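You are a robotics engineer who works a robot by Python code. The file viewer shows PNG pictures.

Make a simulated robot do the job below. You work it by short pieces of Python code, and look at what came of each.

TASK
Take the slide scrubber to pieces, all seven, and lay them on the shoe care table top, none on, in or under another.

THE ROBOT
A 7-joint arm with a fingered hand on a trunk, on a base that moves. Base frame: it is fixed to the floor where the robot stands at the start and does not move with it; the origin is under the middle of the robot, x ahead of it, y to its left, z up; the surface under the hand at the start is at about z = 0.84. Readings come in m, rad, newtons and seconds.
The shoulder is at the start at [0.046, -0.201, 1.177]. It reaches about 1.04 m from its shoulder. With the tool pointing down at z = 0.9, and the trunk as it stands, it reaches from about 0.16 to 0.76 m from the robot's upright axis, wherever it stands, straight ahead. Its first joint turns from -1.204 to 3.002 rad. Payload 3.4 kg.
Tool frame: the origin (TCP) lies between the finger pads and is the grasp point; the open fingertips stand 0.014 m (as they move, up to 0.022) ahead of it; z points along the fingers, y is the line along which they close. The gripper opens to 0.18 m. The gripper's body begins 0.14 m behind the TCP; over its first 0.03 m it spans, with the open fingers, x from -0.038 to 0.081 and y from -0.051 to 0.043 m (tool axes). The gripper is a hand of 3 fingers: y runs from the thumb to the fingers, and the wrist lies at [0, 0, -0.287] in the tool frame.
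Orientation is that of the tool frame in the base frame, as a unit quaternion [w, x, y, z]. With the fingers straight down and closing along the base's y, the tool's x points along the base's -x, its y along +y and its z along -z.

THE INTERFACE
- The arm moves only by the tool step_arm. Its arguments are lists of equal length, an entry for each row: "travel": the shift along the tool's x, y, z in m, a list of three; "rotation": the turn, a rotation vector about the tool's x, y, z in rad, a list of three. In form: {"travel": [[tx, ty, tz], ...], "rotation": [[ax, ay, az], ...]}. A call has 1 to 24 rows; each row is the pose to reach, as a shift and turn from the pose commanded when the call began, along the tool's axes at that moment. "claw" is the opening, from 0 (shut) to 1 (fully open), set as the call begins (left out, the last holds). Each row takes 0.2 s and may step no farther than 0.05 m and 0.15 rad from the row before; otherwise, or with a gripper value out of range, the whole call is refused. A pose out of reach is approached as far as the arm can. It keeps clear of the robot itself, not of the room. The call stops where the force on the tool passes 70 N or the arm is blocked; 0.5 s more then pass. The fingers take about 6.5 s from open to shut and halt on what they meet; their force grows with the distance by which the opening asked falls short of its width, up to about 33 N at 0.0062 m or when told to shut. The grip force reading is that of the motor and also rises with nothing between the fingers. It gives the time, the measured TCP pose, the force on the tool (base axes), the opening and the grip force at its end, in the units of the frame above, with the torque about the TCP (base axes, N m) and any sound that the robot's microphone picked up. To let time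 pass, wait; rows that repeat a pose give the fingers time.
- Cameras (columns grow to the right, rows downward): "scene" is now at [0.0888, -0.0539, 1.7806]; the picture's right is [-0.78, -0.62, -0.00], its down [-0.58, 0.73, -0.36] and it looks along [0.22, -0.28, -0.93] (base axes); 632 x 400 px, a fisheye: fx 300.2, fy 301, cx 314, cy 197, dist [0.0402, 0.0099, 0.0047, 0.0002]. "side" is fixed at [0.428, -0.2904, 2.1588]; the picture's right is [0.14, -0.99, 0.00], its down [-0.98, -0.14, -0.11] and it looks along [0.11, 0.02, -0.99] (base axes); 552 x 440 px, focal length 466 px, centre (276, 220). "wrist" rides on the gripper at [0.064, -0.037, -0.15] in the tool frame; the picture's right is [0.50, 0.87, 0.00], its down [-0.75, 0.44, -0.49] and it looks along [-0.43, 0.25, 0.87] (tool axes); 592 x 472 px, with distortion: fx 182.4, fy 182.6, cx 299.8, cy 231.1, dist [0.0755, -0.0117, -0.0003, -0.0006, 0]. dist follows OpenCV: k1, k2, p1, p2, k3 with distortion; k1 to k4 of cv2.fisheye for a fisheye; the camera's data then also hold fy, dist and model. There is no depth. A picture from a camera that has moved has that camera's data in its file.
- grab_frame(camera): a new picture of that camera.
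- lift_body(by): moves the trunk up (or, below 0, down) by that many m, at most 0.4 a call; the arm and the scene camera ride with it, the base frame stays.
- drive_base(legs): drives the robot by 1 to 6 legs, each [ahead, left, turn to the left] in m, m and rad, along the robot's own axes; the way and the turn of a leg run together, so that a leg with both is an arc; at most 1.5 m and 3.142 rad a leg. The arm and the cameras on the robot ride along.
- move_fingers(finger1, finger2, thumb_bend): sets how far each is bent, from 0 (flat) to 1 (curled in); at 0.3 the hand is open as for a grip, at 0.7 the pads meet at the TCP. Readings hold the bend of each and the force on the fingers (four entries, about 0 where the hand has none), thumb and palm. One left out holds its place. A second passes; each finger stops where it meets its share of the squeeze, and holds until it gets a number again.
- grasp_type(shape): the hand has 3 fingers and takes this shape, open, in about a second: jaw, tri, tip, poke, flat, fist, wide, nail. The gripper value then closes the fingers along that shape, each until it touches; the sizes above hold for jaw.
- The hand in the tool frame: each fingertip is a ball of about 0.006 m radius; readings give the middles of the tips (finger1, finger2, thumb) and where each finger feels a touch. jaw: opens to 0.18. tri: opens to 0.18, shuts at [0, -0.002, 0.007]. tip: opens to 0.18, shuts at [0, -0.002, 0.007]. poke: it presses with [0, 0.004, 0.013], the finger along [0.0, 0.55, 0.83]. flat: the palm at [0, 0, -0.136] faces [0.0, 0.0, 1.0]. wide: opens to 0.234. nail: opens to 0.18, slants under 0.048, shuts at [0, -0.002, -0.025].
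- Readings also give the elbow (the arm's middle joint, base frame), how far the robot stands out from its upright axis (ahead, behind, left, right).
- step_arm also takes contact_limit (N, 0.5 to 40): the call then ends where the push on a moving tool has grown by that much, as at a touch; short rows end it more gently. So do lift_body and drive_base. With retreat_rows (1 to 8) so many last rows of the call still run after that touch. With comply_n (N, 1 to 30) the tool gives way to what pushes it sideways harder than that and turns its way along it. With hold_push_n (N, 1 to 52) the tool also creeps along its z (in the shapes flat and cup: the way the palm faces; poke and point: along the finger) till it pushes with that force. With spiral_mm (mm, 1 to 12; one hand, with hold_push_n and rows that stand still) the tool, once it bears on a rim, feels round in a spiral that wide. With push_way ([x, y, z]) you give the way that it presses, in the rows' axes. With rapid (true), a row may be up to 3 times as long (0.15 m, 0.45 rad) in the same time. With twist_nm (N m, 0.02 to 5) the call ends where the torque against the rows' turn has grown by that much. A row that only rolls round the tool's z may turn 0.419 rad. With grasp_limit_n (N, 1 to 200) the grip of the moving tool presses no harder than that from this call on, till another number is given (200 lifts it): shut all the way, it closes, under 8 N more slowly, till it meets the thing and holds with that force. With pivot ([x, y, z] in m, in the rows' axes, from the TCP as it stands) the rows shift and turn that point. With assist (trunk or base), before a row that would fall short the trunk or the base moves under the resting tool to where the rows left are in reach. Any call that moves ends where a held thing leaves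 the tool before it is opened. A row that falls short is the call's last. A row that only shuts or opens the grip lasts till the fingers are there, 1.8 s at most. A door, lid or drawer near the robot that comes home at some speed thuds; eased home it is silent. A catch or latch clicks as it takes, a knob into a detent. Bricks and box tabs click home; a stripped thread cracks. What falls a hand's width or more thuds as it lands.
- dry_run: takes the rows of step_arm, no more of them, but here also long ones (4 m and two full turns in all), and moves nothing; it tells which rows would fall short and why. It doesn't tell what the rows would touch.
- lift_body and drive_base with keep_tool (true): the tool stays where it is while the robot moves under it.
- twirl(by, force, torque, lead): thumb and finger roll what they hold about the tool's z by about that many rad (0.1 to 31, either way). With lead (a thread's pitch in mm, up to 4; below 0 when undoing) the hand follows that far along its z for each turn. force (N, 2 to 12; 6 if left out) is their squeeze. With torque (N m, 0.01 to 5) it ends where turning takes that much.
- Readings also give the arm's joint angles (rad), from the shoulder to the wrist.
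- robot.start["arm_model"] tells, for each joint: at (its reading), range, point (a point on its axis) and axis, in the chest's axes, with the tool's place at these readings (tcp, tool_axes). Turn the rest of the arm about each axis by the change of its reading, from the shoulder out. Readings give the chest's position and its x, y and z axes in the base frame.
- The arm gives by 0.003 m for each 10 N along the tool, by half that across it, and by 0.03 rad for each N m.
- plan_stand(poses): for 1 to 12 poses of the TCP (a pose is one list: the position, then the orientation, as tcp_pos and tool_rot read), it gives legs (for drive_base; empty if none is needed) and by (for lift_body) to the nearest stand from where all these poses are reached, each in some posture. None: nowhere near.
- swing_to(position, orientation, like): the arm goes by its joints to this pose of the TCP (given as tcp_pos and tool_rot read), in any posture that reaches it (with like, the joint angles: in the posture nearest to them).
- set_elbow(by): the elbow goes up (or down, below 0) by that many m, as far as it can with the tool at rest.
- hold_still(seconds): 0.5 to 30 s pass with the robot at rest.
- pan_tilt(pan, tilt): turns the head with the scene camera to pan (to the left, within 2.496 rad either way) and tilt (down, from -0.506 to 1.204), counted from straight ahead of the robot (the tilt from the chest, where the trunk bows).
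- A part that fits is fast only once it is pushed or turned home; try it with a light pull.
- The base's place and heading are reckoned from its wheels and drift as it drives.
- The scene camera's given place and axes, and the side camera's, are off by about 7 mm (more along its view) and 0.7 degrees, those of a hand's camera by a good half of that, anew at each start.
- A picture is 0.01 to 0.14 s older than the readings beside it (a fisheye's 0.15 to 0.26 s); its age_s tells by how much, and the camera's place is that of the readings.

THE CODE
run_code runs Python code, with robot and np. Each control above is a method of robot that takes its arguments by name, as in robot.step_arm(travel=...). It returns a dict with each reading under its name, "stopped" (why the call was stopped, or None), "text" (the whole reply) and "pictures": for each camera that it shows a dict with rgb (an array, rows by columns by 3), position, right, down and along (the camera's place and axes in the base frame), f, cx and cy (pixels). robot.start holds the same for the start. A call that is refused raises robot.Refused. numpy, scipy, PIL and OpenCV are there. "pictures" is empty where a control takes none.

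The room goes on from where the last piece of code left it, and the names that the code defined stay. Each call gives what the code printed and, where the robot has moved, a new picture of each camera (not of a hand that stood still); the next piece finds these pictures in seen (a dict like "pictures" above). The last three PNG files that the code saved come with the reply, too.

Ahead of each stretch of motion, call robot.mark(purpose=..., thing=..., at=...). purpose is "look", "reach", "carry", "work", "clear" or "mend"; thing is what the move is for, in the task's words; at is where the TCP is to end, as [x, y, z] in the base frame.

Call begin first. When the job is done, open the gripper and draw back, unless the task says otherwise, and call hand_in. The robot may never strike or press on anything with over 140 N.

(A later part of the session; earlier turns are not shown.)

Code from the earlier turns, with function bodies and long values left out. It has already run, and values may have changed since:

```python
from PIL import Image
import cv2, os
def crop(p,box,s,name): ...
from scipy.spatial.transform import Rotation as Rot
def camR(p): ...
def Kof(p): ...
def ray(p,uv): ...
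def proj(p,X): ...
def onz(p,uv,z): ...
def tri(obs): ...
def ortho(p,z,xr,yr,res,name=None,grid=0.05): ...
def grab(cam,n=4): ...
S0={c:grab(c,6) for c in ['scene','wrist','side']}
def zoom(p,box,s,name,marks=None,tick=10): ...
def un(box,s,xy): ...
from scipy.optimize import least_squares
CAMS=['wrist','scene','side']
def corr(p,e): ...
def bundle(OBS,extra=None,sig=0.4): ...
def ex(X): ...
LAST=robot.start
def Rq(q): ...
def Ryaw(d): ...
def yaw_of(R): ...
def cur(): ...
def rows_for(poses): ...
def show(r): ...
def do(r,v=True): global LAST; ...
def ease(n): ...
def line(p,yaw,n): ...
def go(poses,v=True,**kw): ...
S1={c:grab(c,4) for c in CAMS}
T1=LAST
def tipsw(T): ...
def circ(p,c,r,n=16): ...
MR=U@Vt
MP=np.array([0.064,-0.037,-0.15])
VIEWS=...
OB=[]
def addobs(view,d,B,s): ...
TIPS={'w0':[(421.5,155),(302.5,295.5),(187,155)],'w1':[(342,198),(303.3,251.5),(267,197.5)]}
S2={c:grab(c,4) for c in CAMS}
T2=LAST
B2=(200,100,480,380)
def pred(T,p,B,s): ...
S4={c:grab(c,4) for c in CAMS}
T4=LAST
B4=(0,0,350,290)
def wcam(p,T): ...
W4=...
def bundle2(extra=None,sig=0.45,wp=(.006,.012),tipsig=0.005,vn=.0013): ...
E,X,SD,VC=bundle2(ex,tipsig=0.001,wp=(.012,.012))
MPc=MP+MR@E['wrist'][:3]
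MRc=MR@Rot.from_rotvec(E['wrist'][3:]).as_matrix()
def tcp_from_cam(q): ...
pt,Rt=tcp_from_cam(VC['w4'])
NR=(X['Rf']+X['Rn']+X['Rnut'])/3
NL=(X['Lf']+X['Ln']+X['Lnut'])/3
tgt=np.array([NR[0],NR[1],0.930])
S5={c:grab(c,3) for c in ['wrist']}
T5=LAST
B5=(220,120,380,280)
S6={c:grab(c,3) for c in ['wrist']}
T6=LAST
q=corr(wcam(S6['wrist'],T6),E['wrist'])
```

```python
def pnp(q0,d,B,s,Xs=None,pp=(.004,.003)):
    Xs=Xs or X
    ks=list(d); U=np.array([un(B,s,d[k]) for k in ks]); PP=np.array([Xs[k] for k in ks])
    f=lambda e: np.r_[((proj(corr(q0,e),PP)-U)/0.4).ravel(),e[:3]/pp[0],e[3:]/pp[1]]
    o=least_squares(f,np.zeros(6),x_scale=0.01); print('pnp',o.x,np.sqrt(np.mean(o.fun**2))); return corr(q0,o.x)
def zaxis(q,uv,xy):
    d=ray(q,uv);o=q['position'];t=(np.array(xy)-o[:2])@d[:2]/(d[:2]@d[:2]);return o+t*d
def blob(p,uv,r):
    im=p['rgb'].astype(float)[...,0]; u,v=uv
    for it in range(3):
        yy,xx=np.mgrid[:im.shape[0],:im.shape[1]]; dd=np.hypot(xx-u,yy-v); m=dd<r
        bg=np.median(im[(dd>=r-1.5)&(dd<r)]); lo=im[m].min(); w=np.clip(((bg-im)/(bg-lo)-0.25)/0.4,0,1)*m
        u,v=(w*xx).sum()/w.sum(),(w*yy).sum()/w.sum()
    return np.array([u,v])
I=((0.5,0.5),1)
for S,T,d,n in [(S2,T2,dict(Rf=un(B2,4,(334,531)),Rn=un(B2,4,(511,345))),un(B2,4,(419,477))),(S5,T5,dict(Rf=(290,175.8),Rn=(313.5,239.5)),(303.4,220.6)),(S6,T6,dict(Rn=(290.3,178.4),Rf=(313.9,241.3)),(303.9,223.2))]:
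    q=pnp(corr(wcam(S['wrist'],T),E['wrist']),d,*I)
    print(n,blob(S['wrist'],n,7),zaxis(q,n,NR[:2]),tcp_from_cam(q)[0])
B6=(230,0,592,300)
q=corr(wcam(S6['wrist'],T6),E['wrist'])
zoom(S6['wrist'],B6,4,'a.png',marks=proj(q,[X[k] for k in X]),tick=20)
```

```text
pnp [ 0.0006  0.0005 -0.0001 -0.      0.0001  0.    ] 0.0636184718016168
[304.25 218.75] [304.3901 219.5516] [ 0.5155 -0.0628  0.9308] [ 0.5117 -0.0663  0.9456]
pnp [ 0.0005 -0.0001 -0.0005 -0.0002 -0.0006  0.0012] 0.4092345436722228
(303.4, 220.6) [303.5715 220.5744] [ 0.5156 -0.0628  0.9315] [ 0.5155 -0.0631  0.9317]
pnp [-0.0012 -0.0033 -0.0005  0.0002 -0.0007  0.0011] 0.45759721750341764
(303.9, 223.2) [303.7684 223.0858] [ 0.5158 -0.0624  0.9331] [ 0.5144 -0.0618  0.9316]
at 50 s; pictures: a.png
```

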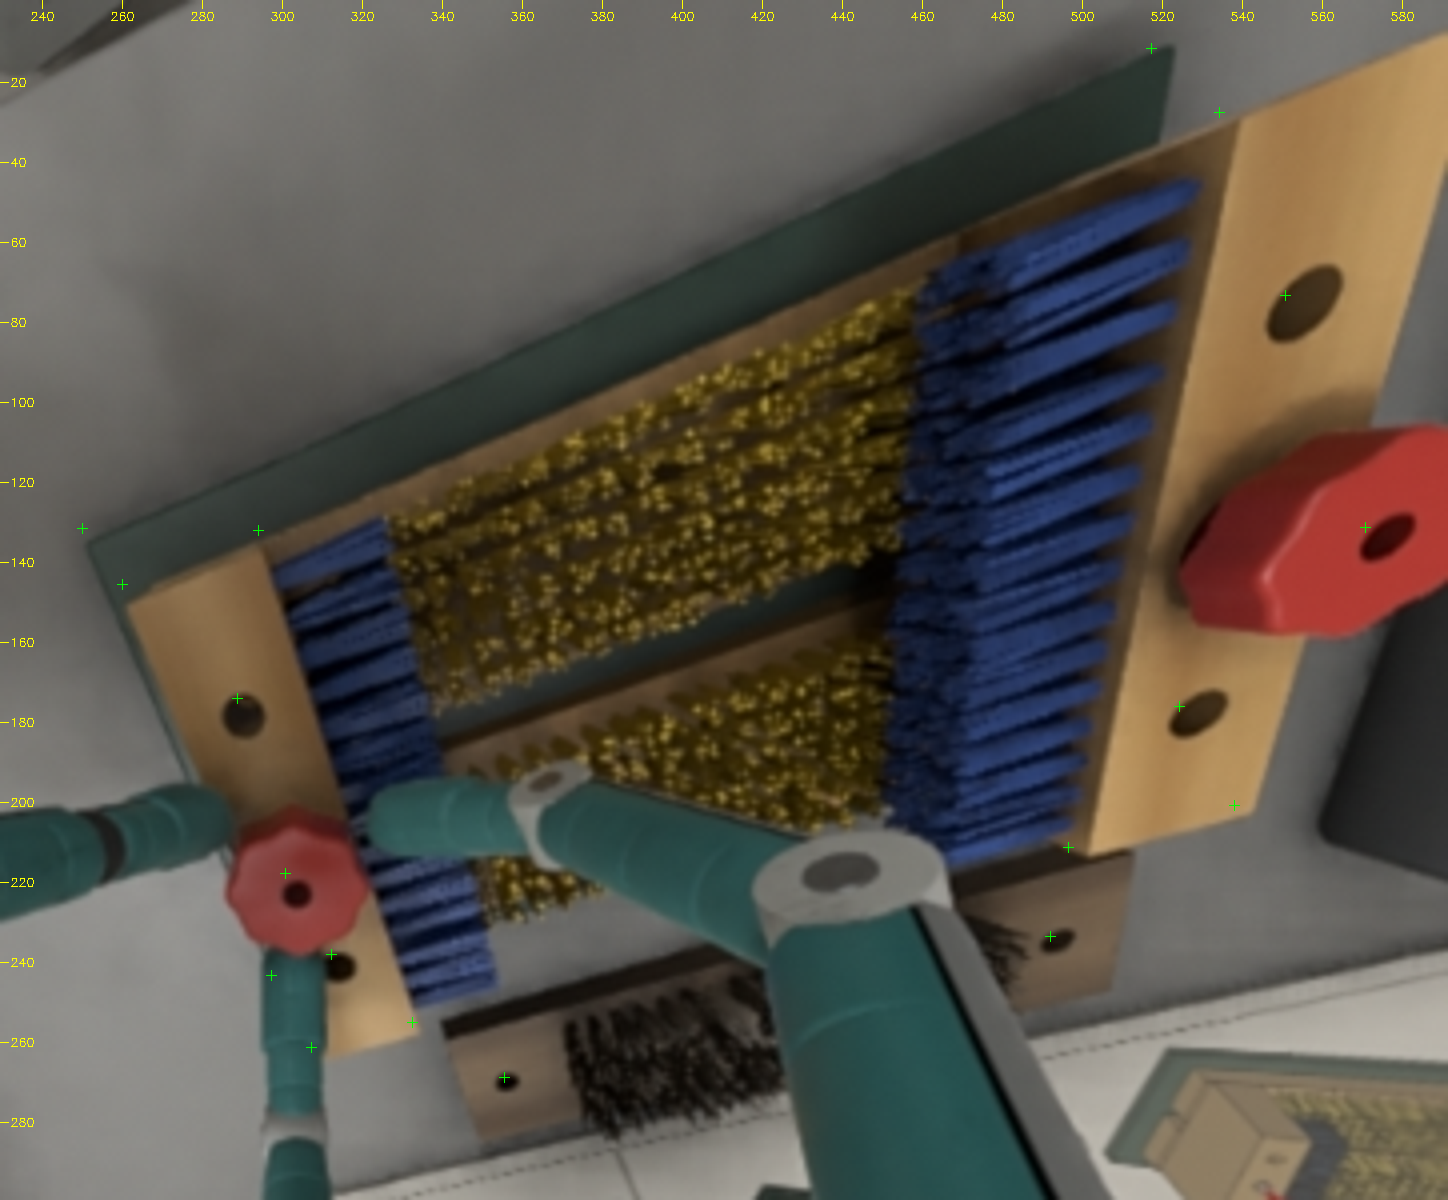

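```python
r=do(robot.twirl(by=-22,lead=-1.5))
S7={c:grab(c,3) for c in ['wrist']}; T7=LAST
q=corr(wcam(S7['wrist'],T7),E['wrist'])
zoom(S7['wrist'],B5,6,'a.png',marks=proj(q,[X[k] for k in ['Rf','Rn','Rnut','Rfo','Rfi','Rno']]))
```

```text
t 113.1 stopped it has come off its thread and is still held tcp [ 0.5196 -0.0624  0.9399] yaw -55.69 z [ 0.0045 -0.0001 -1.    ]
  force [-0.5, -0.7, 0.7];  wrist_torque [-0.01, 0.0, 0.02];  width 0.026;  gripper_force 6.5;  bend [0.65, 0.65, 0.64];  finger forces [6.4, 5.5, 0.0, 0.0, 5.8, 0.0];  fingertips [[0.0153, 0.0095, 0.0076], [-0.0161, 0.0085, 0.0068], [0.0006, -0.0181, 0.0056]];  joint angles [1.606, 0.579, -1.377, 1.684, -1.6, 1.74, -2.642];
  * touch [[0.0117, 0.0067, 0.0075], [-0.0112, 0.0081, 0.0069], [0.0001, -0.0141, 0.0069]]
  * fingers rolled -15.708
  * strokes 6
at 113 s; pictures: scene, wrist, side, a.png
```

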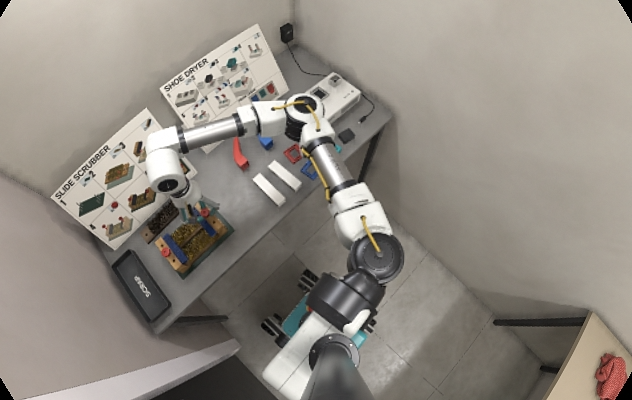

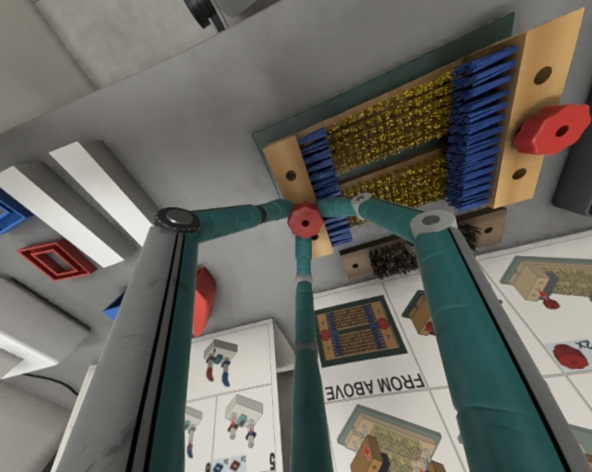

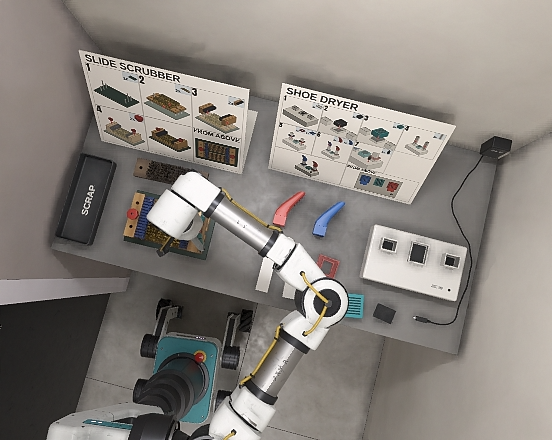

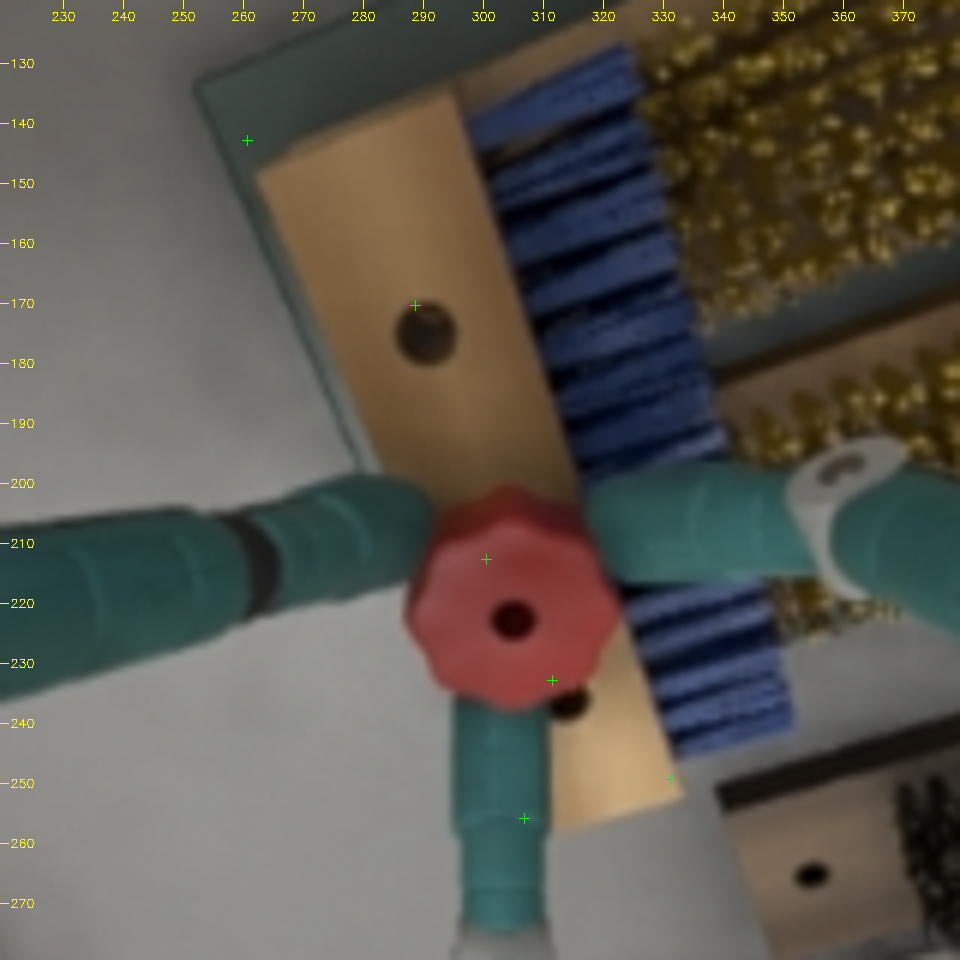

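```python
O=(NR+NL)[:2]/2; bb=(NL-NR)[:2]; bb/=np.linalg.norm(bb); aa=np.array([bb[1],-bb[0]]); YAW=np.degrees(np.arctan2(aa[1],aa[0]))
print(O,aa,bb,YAW)
def AB(a,b,z): return np.r_[O+a*aa+b*bb,z]
def toAB(p): return np.array([(p[:2]-O)@aa,(p[:2]-O)@bb,p[2]])
for k in X: print(k,toAB(X[k]))
ZT=0.839
plan={'flatN':(-0.14,-0.087,-0.105,0.105),'flatF':(-0.13,0.08,-0.223,-0.17),'sideR':(0.11,0.163,-0.26,-0.14),'sideL':(-0.06,0.06,0.135,0.188),'nutR':(0.10,0.13,-0.118,-0.088),'nutL':(-0.125,-0.095,0.14,0.17)}
def mapim(q,name,plan=plan,z=None):
    xr=(0.3,0.78);yr=(-0.42,0.36);res=0.0006
    im=ortho(q,z or ZT,xr,yr,res)
    for k,(a0,a1,b0,b1) in plan.items():
        pts=np.array([AB(a,b,0)[:2] for a,b in [(a0,b0),(a0,b1),(a1,b1),(a1,b0)]])
        cv2.polylines(im,[np.c_[(yr[1]-pts[:,1])/res,(xr[1]-pts[:,0])/res].astype(np.int32)],True,(255,0,255),1)
    Image.fromarray(im).save(name)
mapim(VC['w0'],'a.png'); mapim(VC['d0'],'b.png')
# sign corners
for n,o in dict(TL=[(VC['d0'],(78.5,49.5)),(VC['c0'],(49.5,197))],TR=[(VC['d0'],(249.5,88.5)),(VC['c0'],(145.5,107.3))],BR=[(VC['d0'],(241.5,173.5)),(VC['c0'],(196,173))],BL=[(VC['d0'],(101,140)),(VC['c0'],(114,250))]).items(): print(n,toAB(tri(o)[0]),tri(o)[1])
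```

```text
[0.5253 0.0246] [ 0.9939 -0.1105] [0.1105 0.9939] -6.3444195935579835
Lf [0.033  0.0878 0.9112]
Lfi [0.0597 0.0732 0.9112]
Lfo [0.0595 0.1014 0.9119]
Ln [-0.0332  0.0882  0.9111]
Lni [-0.0601  0.0738  0.9111]
Lno [-0.0607  0.102   0.9112]
Lnut [0.0002 0.0882 0.9302]
Rf [ 0.0335 -0.0879  0.9108]
Rfi [ 0.0602 -0.0737  0.9113]
Rfo [ 0.0605 -0.1019  0.9102]
Rn [-0.0329 -0.0879  0.9109]
Rni [-0.0598 -0.0734  0.9111]
Rno [-0.0599 -0.1016  0.9106]
Rnut [-0.0006 -0.0885  0.9316]
pFR [ 0.0751 -0.1194  0.8434]
pNL [-0.0748  0.1193  0.8444]
pNR [-0.0748 -0.1196  0.8439]
wL [0.1389 0.1275 0.85  ]
wR [ 0.1436 -0.0488  0.8503]
TL [0.3434 0.2676 1.0967] [array([-0.4, -0.2]), array([ 0.2, -0.1])]
TR [ 0.3489 -0.1545  1.0959] [array([-0.5, -0.3]), array([ 0.4, -0.1])]
BR [ 0.1951 -0.153   0.8369] [array([-1. , -0.7]), array([ 0.9, -0.3])]
BL [0.1901 0.2642 0.843 ] [array([-0.1, -0.1]), array([ 0.1, -0. ])]
at 113 s; pictures: a.png, b.png
```

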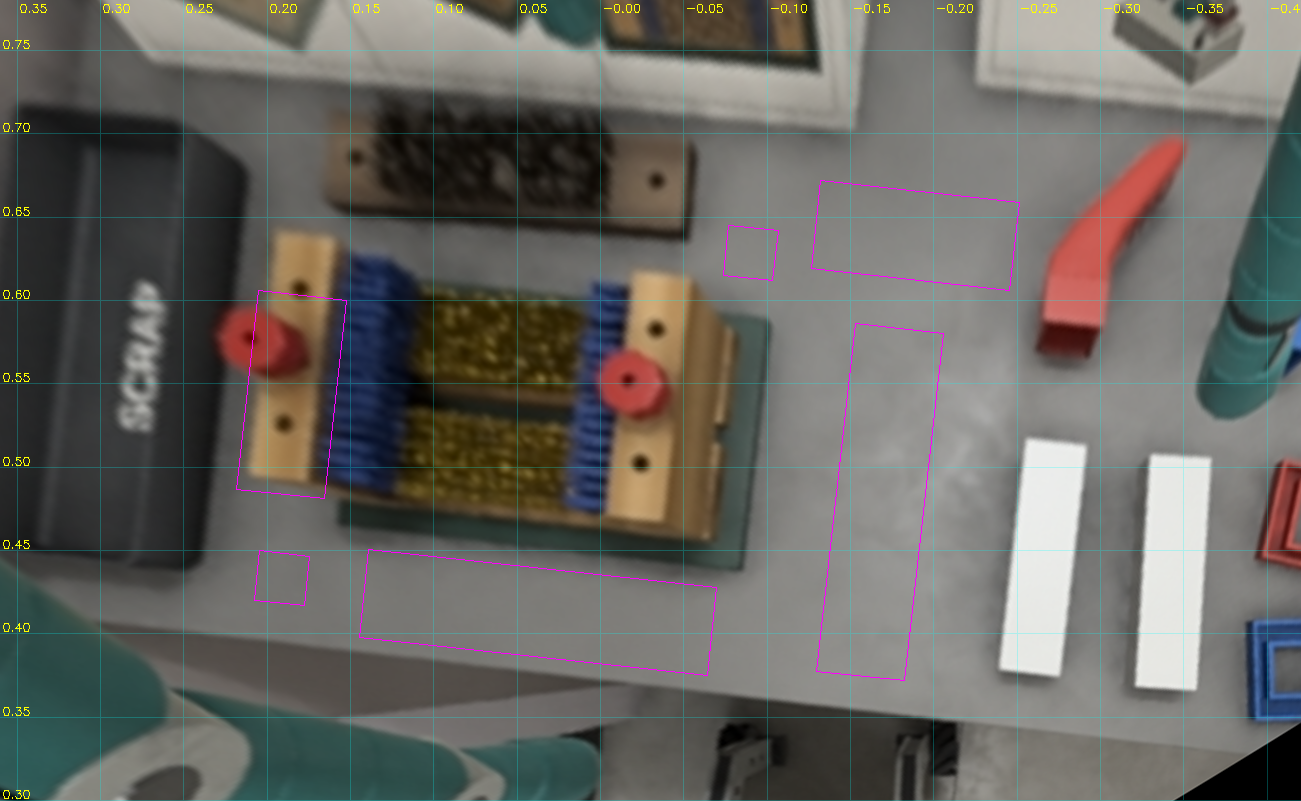

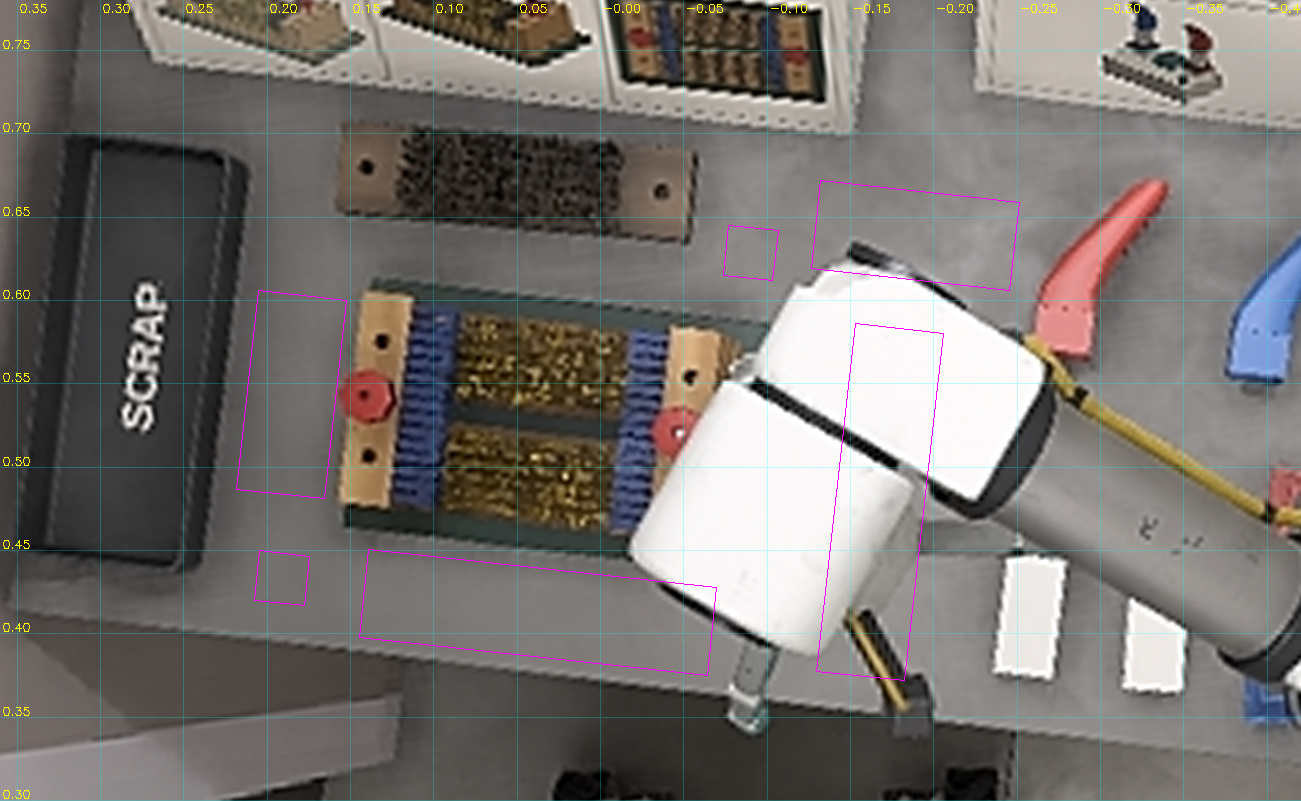

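```python
def cyaw():
    # continuous yaw, from the wrist joint
    y=yaw_of(cur()[1]); est=5+np.degrees(2.59-LAST['joint angles'][6])
    return y+360*np.round((est-y)/360)
def path(wps,yaw,n,rad=0.03,turn=(0.0,1.0),tilt=None):
    p0,R0=cur(); pts=[p0]+[np.array(w,float) for w in wps]; out=[pts[0]]
    for i in range(1,len(pts)-1):
        a,b,c=pts[i-1:i+2]; ra=min(rad,np.linalg.norm(a-b)*(0.9 if i==1 else .5)); rc=min(rad,np.linalg.norm(c-b)*(0.9 if i==len(pts)-2 else .5))
        A=b+(a-b)/np.linalg.norm(a-b)*ra; Cc=b+(c-b)/np.linalg.norm(c-b)*rc
        for t in np.linspace(0,1,12): out.append((1-t)**2*A+2*t*(1-t)*b+t*t*Cc)
    out.append(pts[-1]); out=np.array(out); s=np.r_[0,np.cumsum(np.linalg.norm(np.diff(out,axis=0),axis=1)+1e-9)]; s/=s[-1]
    y0=cyaw(); dR=(Ryaw(y0).inv()*R0).as_rotvec(); res=[]
    for i,e in enumerate(ease(n)):
        t=np.clip(((i+1)/n-turn[0])/(turn[1]-turn[0]),0,1)
        res.append((np.array([np.interp(e,s,out[:,k]) for k in range(3)]),Ryaw(y0+(yaw-y0)*t)*Rot.from_rotvec(dR*(1-t))))
    return res
def up(d,n,**kw):
    return do(robot.step_arm(travel=[[0,0,-d*(i+1)/n] for i in range(n)],rotation=[[0,0,0]]*n,**kw))
tg=AB(0.122,-0.108,0.8585)
robot.mark(purpose='carry',thing='right red nut of the slide scrubber',at=tg.round(4).tolist())
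r=up(0.016,4,contact_limit=4)
if r['stopped'] is None and r['width']>0.02:
    r=go(path([np.r_[cur()[0][:2],0.975],AB(0.122,-0.108,0.975),AB(0.122,-0.108,0.872)],203.7,18,rad=0.04,turn=(0,0.8)))
S8={c:grab(c,3) for c in ['wrist']}; T8=LAST
zoom(S8['wrist'],(100,50,500,400),3,'a.png',tick=20)
```

```text
t 114.3 stopped None tcp [ 0.518  -0.0631  0.9563] yaw -55.69 z [ 0.0045 -0.0001 -1.    ]
  force [0.8, 0.5, -0.4];  wrist_torque [-0.03, -0.03, -0.02];  width 0.0264;  gripper_force 23.4;  bend [0.65, 0.65, 0.64];  finger forces [23.1, 19.8, 0.0, 0.2, 22.1, 0.1];  fingertips [[0.0156, 0.0097, 0.0071], [-0.015, 0.0082, 0.0071], [0.0003, -0.0156, 0.0039]];  joint angles [1.627, 0.579, -1.363, 1.681, -1.581, 1.763, -2.642];
  * touch [[0.0129, 0.0075, 0.0068], [-0.0119, 0.0072, 0.0068], [-0.0005, -0.0131, 0.0041]]
  * joints allow a turn about the tool's z of [5.585, -0.349]
t 118.5 stopped None tcp [ 0.6352 -0.0956  0.8734] yaw -156.21 z [ 0.0011  0.0043 -1.    ]
  force [1.0, 0.6, -0.8];  wrist_torque [-0.02, -0.02, 0.04];  width 0.0268;  gripper_force 32.8;  bend [0.65, 0.66, 0.64];  finger forces [33.9, 28.8, 0.0, 0.0, 30.1, 0.0];  fingertips [[0.0161, 0.0096, 0.0072], [-0.0145, 0.0084, 0.0061], [0.0, -0.0153, 0.0041]];  joint angles [1.527, 0.504, -1.398, 1.269, -1.712, 1.641, -1.236];
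  * touch [[0.0137, 0.0078, 0.0062], [-0.0111, 0.0077, 0.0063], [0.0009, -0.0128, 0.0052]]
  * joints allow a turn about the tool's z of [4.189, -1.745]
at 118 s; pictures: scene, wrist, side, a.png
```

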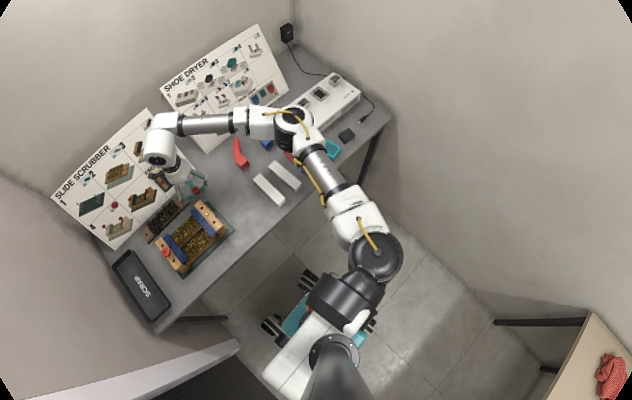

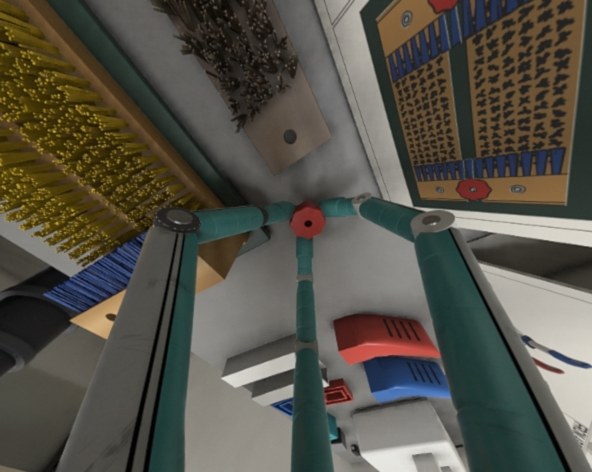

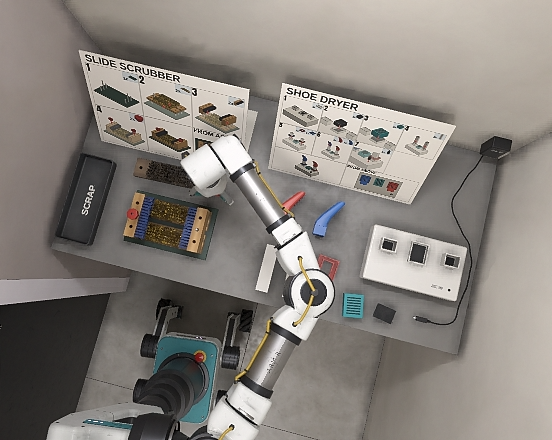

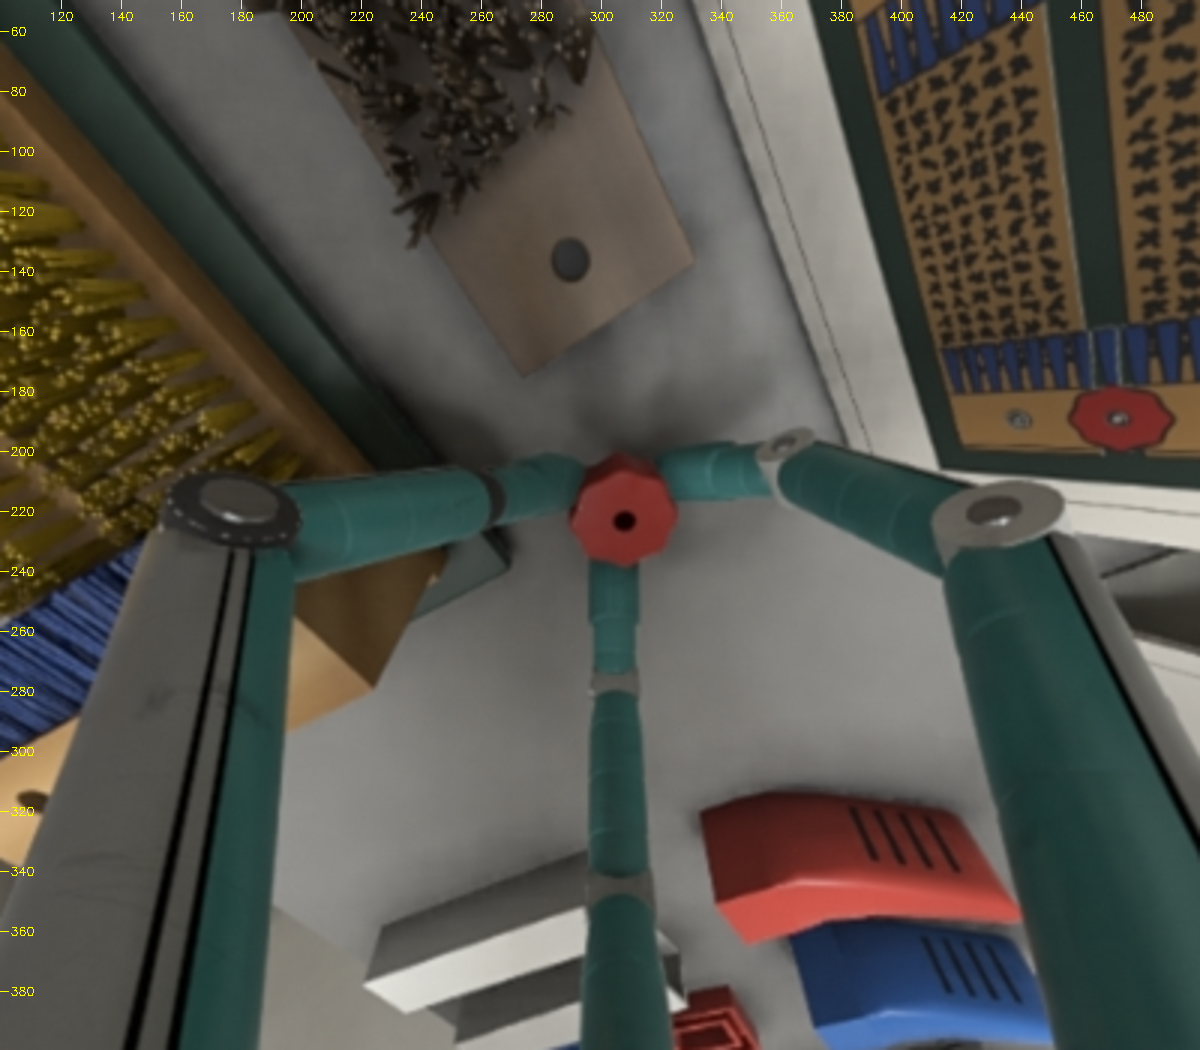

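```python
r=up(-0.02,8,contact_limit=3,grasp_limit_n=12)
```

```text
t 120.8 stopped stopped in row 8: the force on the tool changed by as much as was asked; the commanded pose now lies on the row's line, as far along as the tool got tcp [ 0.6353 -0.0945  0.8551] yaw -156.21 z [ 0.0027  0.0067 -1.    ]
  force [0.0, 0.6, 2.0];  wrist_torque [0.02, 0.0, -0.03];  width 0.0261;  gripper_force 11.6;  bend [0.65, 0.65, 0.64];  finger forces [13.4, 11.1, 0.1, 0.0, 9.4, 0.0];  fingertips [[0.0164, 0.0086, 0.0069], [-0.0148, 0.0083, 0.0063], [-0.0001, -0.0178, 0.007]];  joint angles [1.504, 0.503, -1.407, 1.265, -1.724, 1.616, -1.237];
  * touch [[0.0129, 0.0069, 0.0067], [-0.0121, 0.0087, 0.0061], [0.0012, -0.014, 0.0073]]
  * joints allow a turn about the tool's z of [4.189, -1.745]
  * stopped in row 8 the force on the tool changed by as much as was asked; the commanded pose now lies on the row's line, as far along as the tool got
at 121 s; pictures: scene, wrist, side
```

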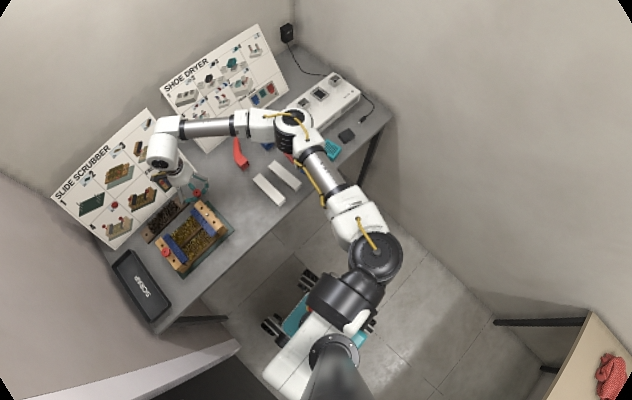

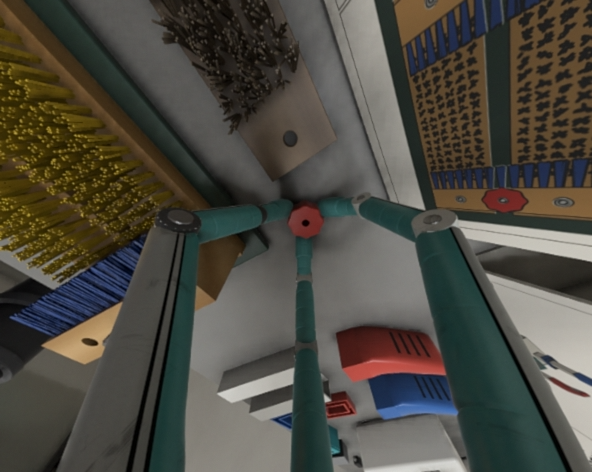

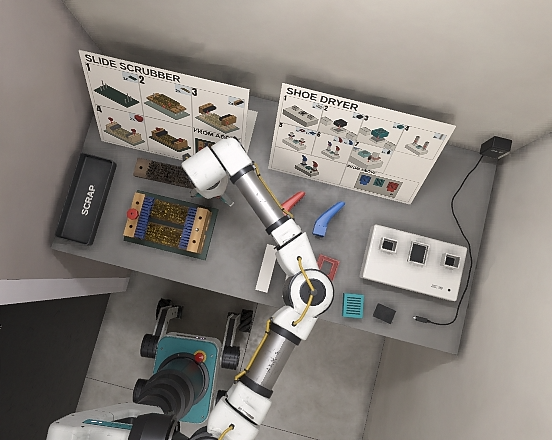

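```python
def claw(w,**kw): return do(robot.step_arm(travel=[[0,0,0]],rotation=[[0,0,0]],claw=w/0.18,**kw))
robot.mark(purpose='clear',thing='right red nut of the slide scrubber',at=[0.635,-0.095,0.90])
r=claw(0.042)
robot.mark(purpose='reach',thing='left red nut of the slide scrubber',at=[round(NL[0],4),round(NL[1],4),0.9305])
p0=cur()[0]
ps=path([np.r_[p0[:2],0.985],np.r_[NL[:2],0.985],np.r_[NL[:2],0.958]],25,24,rad=0.05,turn=(0.115,1))
print([np.round(p[2],3) for p,_ in ps])
r=go(ps,claw=0.047/0.18)
S9={c:grab(c,3) for c in ['wrist']}; T9=LAST
B9=(100,60,400,340)
q9=corr(wcam(S9['wrist'],T9),E['wrist'])
zoom(S9['wrist'],B9,4,'a.png',marks=proj(q9,[X[k] for k in X]),tick=20)
```

```text
t 122.1 stopped None tcp [ 0.6351 -0.0949  0.8559] yaw -156.21 z [ 0.0027  0.0067 -1.    ]
  force [-0.5, 0.4, -0.3];  wrist_torque [0.02, -0.01, 0.02];  width 0.0425;  gripper_force 0.1;  bend [0.61, 0.61, 0.6];  finger forces [0.0, 0.0, 0.1, 0.1, 0.0, 0.0];  fingertips [[0.0231, 0.0127, 0.0062], [-0.0229, 0.0129, 0.0073], [-0.0006, -0.0267, 0.0072]];  joint angles [1.504, 0.503, -1.407, 1.265, -1.726, 1.616, -1.237];
  * mean force [-0.18, 0.32, 0.81]
  * joints allow a turn about the tool's z of [4.189, -1.745]
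[np.float64(0.864), np.float64(0.874), np.float64(0.886), np.float64(0.899), np.float64(0.913), np.float64(0.928), np.float64(0.944), np.float64(0.96), np.float64(0.974), np.float64(0.982), np.float64(0.985), np.float64(0.985), np.float64(0.985), np.float64(0.985), np.float64(0.985), np.float64(0.985), np.float64(0.985), np.float64(0.985), np.float64(0.985), np.float64(0.983), np.float64(0.98), np.float64(0.975), np.float64(0.966), np.float64(0.958)]
t 127.4 stopped None tcp [0.5349 0.1109 0.9555] yaw 25.18 z [-0.003  -0.0048 -1.    ]
  force [0.0, 0.6, 0.5];  wrist_torque [-0.01, 0.0, 0.0];  width 0.0489;  gripper_force 0.0;  bend [0.59, 0.59, 0.59];  finger forces [0.0, 0.0, 0.0, 0.1, 0.1, 0.0];  fingertips [[0.0259, 0.0153, 0.0067], [-0.0263, 0.0147, 0.0075], [-0.0003, -0.03, 0.0071]];  joint angles [1.66, 0.138, -1.4, 1.326, -1.611, 1.744, 2.318];
  * joints allow a turn about the tool's z of [0.698, -5.236]
at 127 s; pictures: scene, wrist, side, a.png
```

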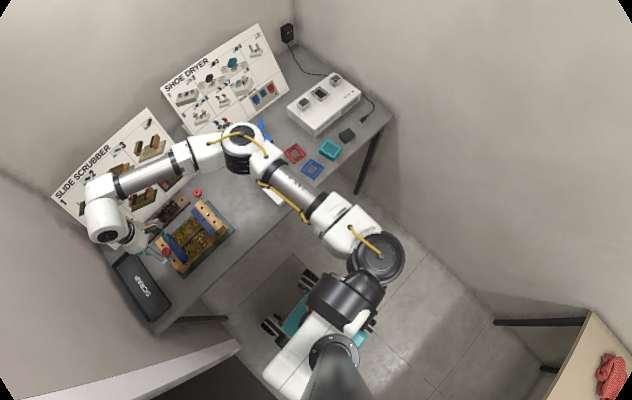

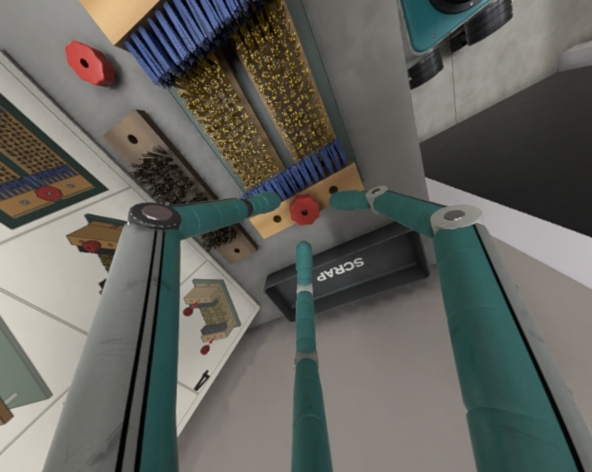

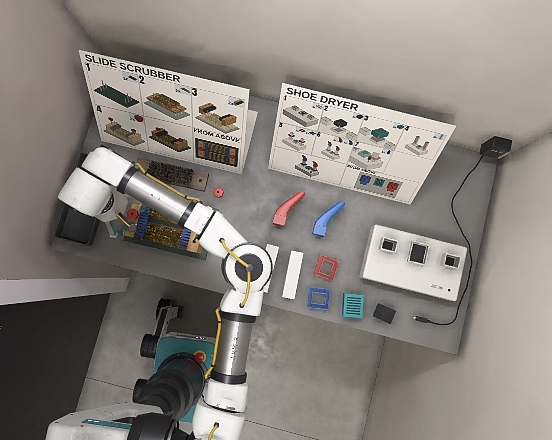

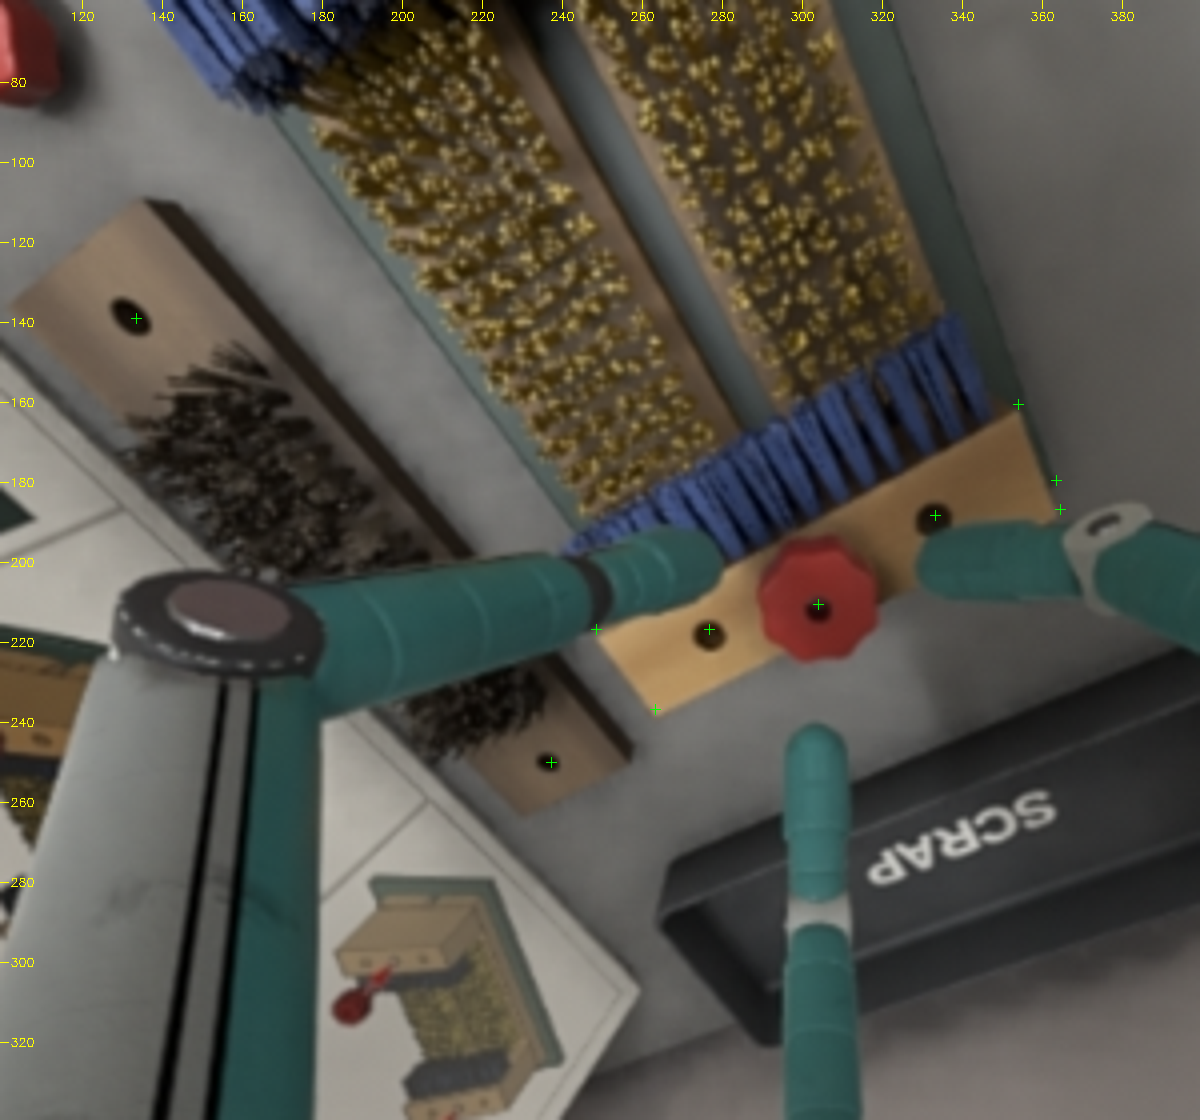

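```python
q=pnp(q9,dict(Lf=(709,635),Ln=(933,519),Lnut=(818,610),Lfo=(656,716),Lni=(1017,408)),B9,4)
pt,Rt=tcp_from_cam(q); print(pt,cur()[0])
tgt=np.r_[NL[:2],0.9303]
r=go(path([tgt+cur()[0]-pt],10,6),claw=0.043/0.18,contact_limit=6)
S10={c:grab(c,3) for c in ['wrist']}; T10=LAST
print(blob(S10['wrist'],(304,221),7))
zoom(S10['wrist'],B5,6,'a.png',marks=[(304.3,221.5)])
```

```text
pnp [ 0.0003 -0.0012  0.0002  0.0005 -0.0008  0.0031] 0.5290316769594977
[0.5344 0.1097 0.9552] [0.5349 0.1109 0.9555]
t 129.2 stopped None tcp [0.5355 0.1135 0.9321] yaw 10.10 z [ 0.0038  0.0023 -1.    ]
  force [-0.5, 0.0, -0.3];  wrist_torque [-0.03, 0.01, -0.02];  width 0.0424;  gripper_force 0.0;  bend [0.61, 0.6, 0.61];  finger forces [0.0, 0.1, 0.1, 0.1, 0.0, 0.0];  fingertips [[0.0246, 0.0131, 0.0065], [-0.0238, 0.0141, 0.0066], [0.0, -0.0279, 0.0071]];  joint angles [1.625, 0.141, -1.415, 1.339, -1.641, 1.709, 2.585];
  * joints allow a turn about the tool's z of [0.349, -5.585]
[303.206  221.8068]
at 129 s; pictures: scene, wrist, side, a.png
```

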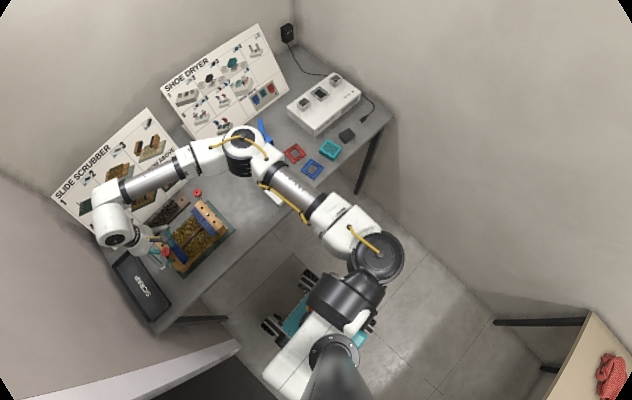

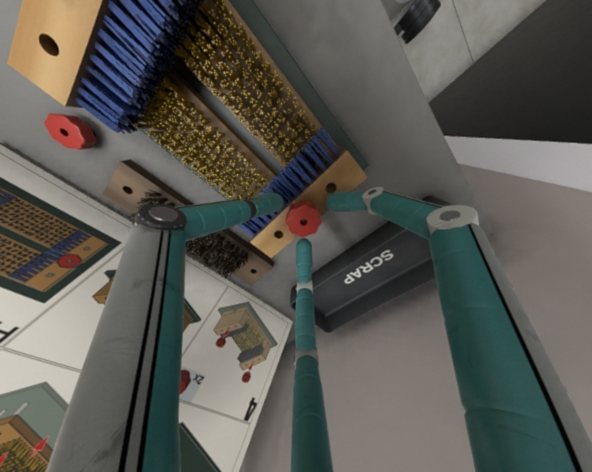

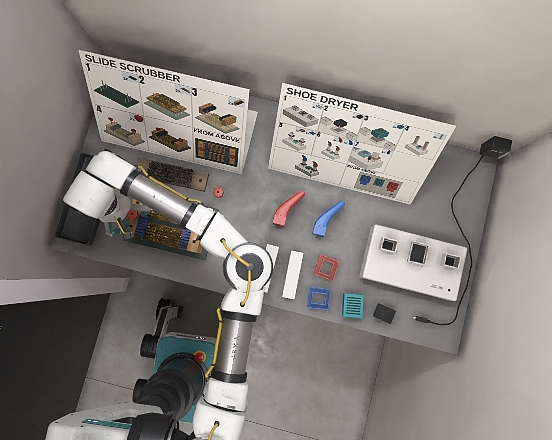

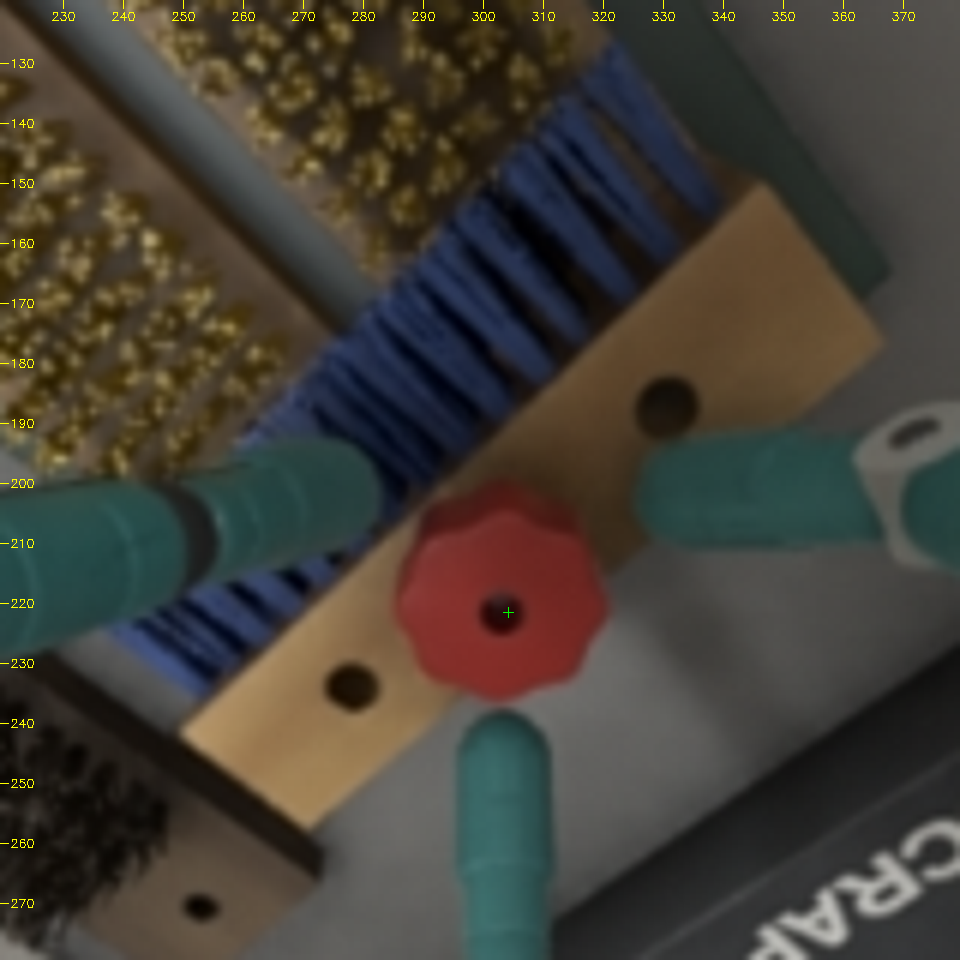

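```python
robot.mark(purpose='work',thing='left red nut of the slide scrubber',at=[0.5355,0.113,0.94])
r=do(robot.twirl(by=-30,lead=-1.5))
S11={c:grab(c,3) for c in ['wrist']}; T11=LAST
zoom(S11['wrist'],B5,6,'a.png',marks=[(304.3,221.5)])
```

```text
t 199.0 stopped None tcp [0.5348 0.1143 0.9345] yaw -50.82 z [ 0.0099 -0.0025 -0.9999]
  force [-0.8, -0.3, 0.5];  wrist_torque [-0.02, 0.0, -0.03];  width 0.031;  gripper_force 0.1;  bend [0.63, 0.63, 0.63];  finger forces [0.0, 0.0, 0.0, 0.0, 0.1, 0.0];  fingertips [[0.0189, 0.011, 0.008], [-0.0188, 0.0118, 0.007], [0.0, -0.0224, 0.0074]];  joint angles [1.679, 0.148, -1.485, 1.344, -1.583, 1.66, -2.63];
  * mean force [-0.54, -0.64, -0.2]
  * fingers rolled -20.944
  * strokes 7
at 199 s; pictures: scene, wrist, side, a.png
```

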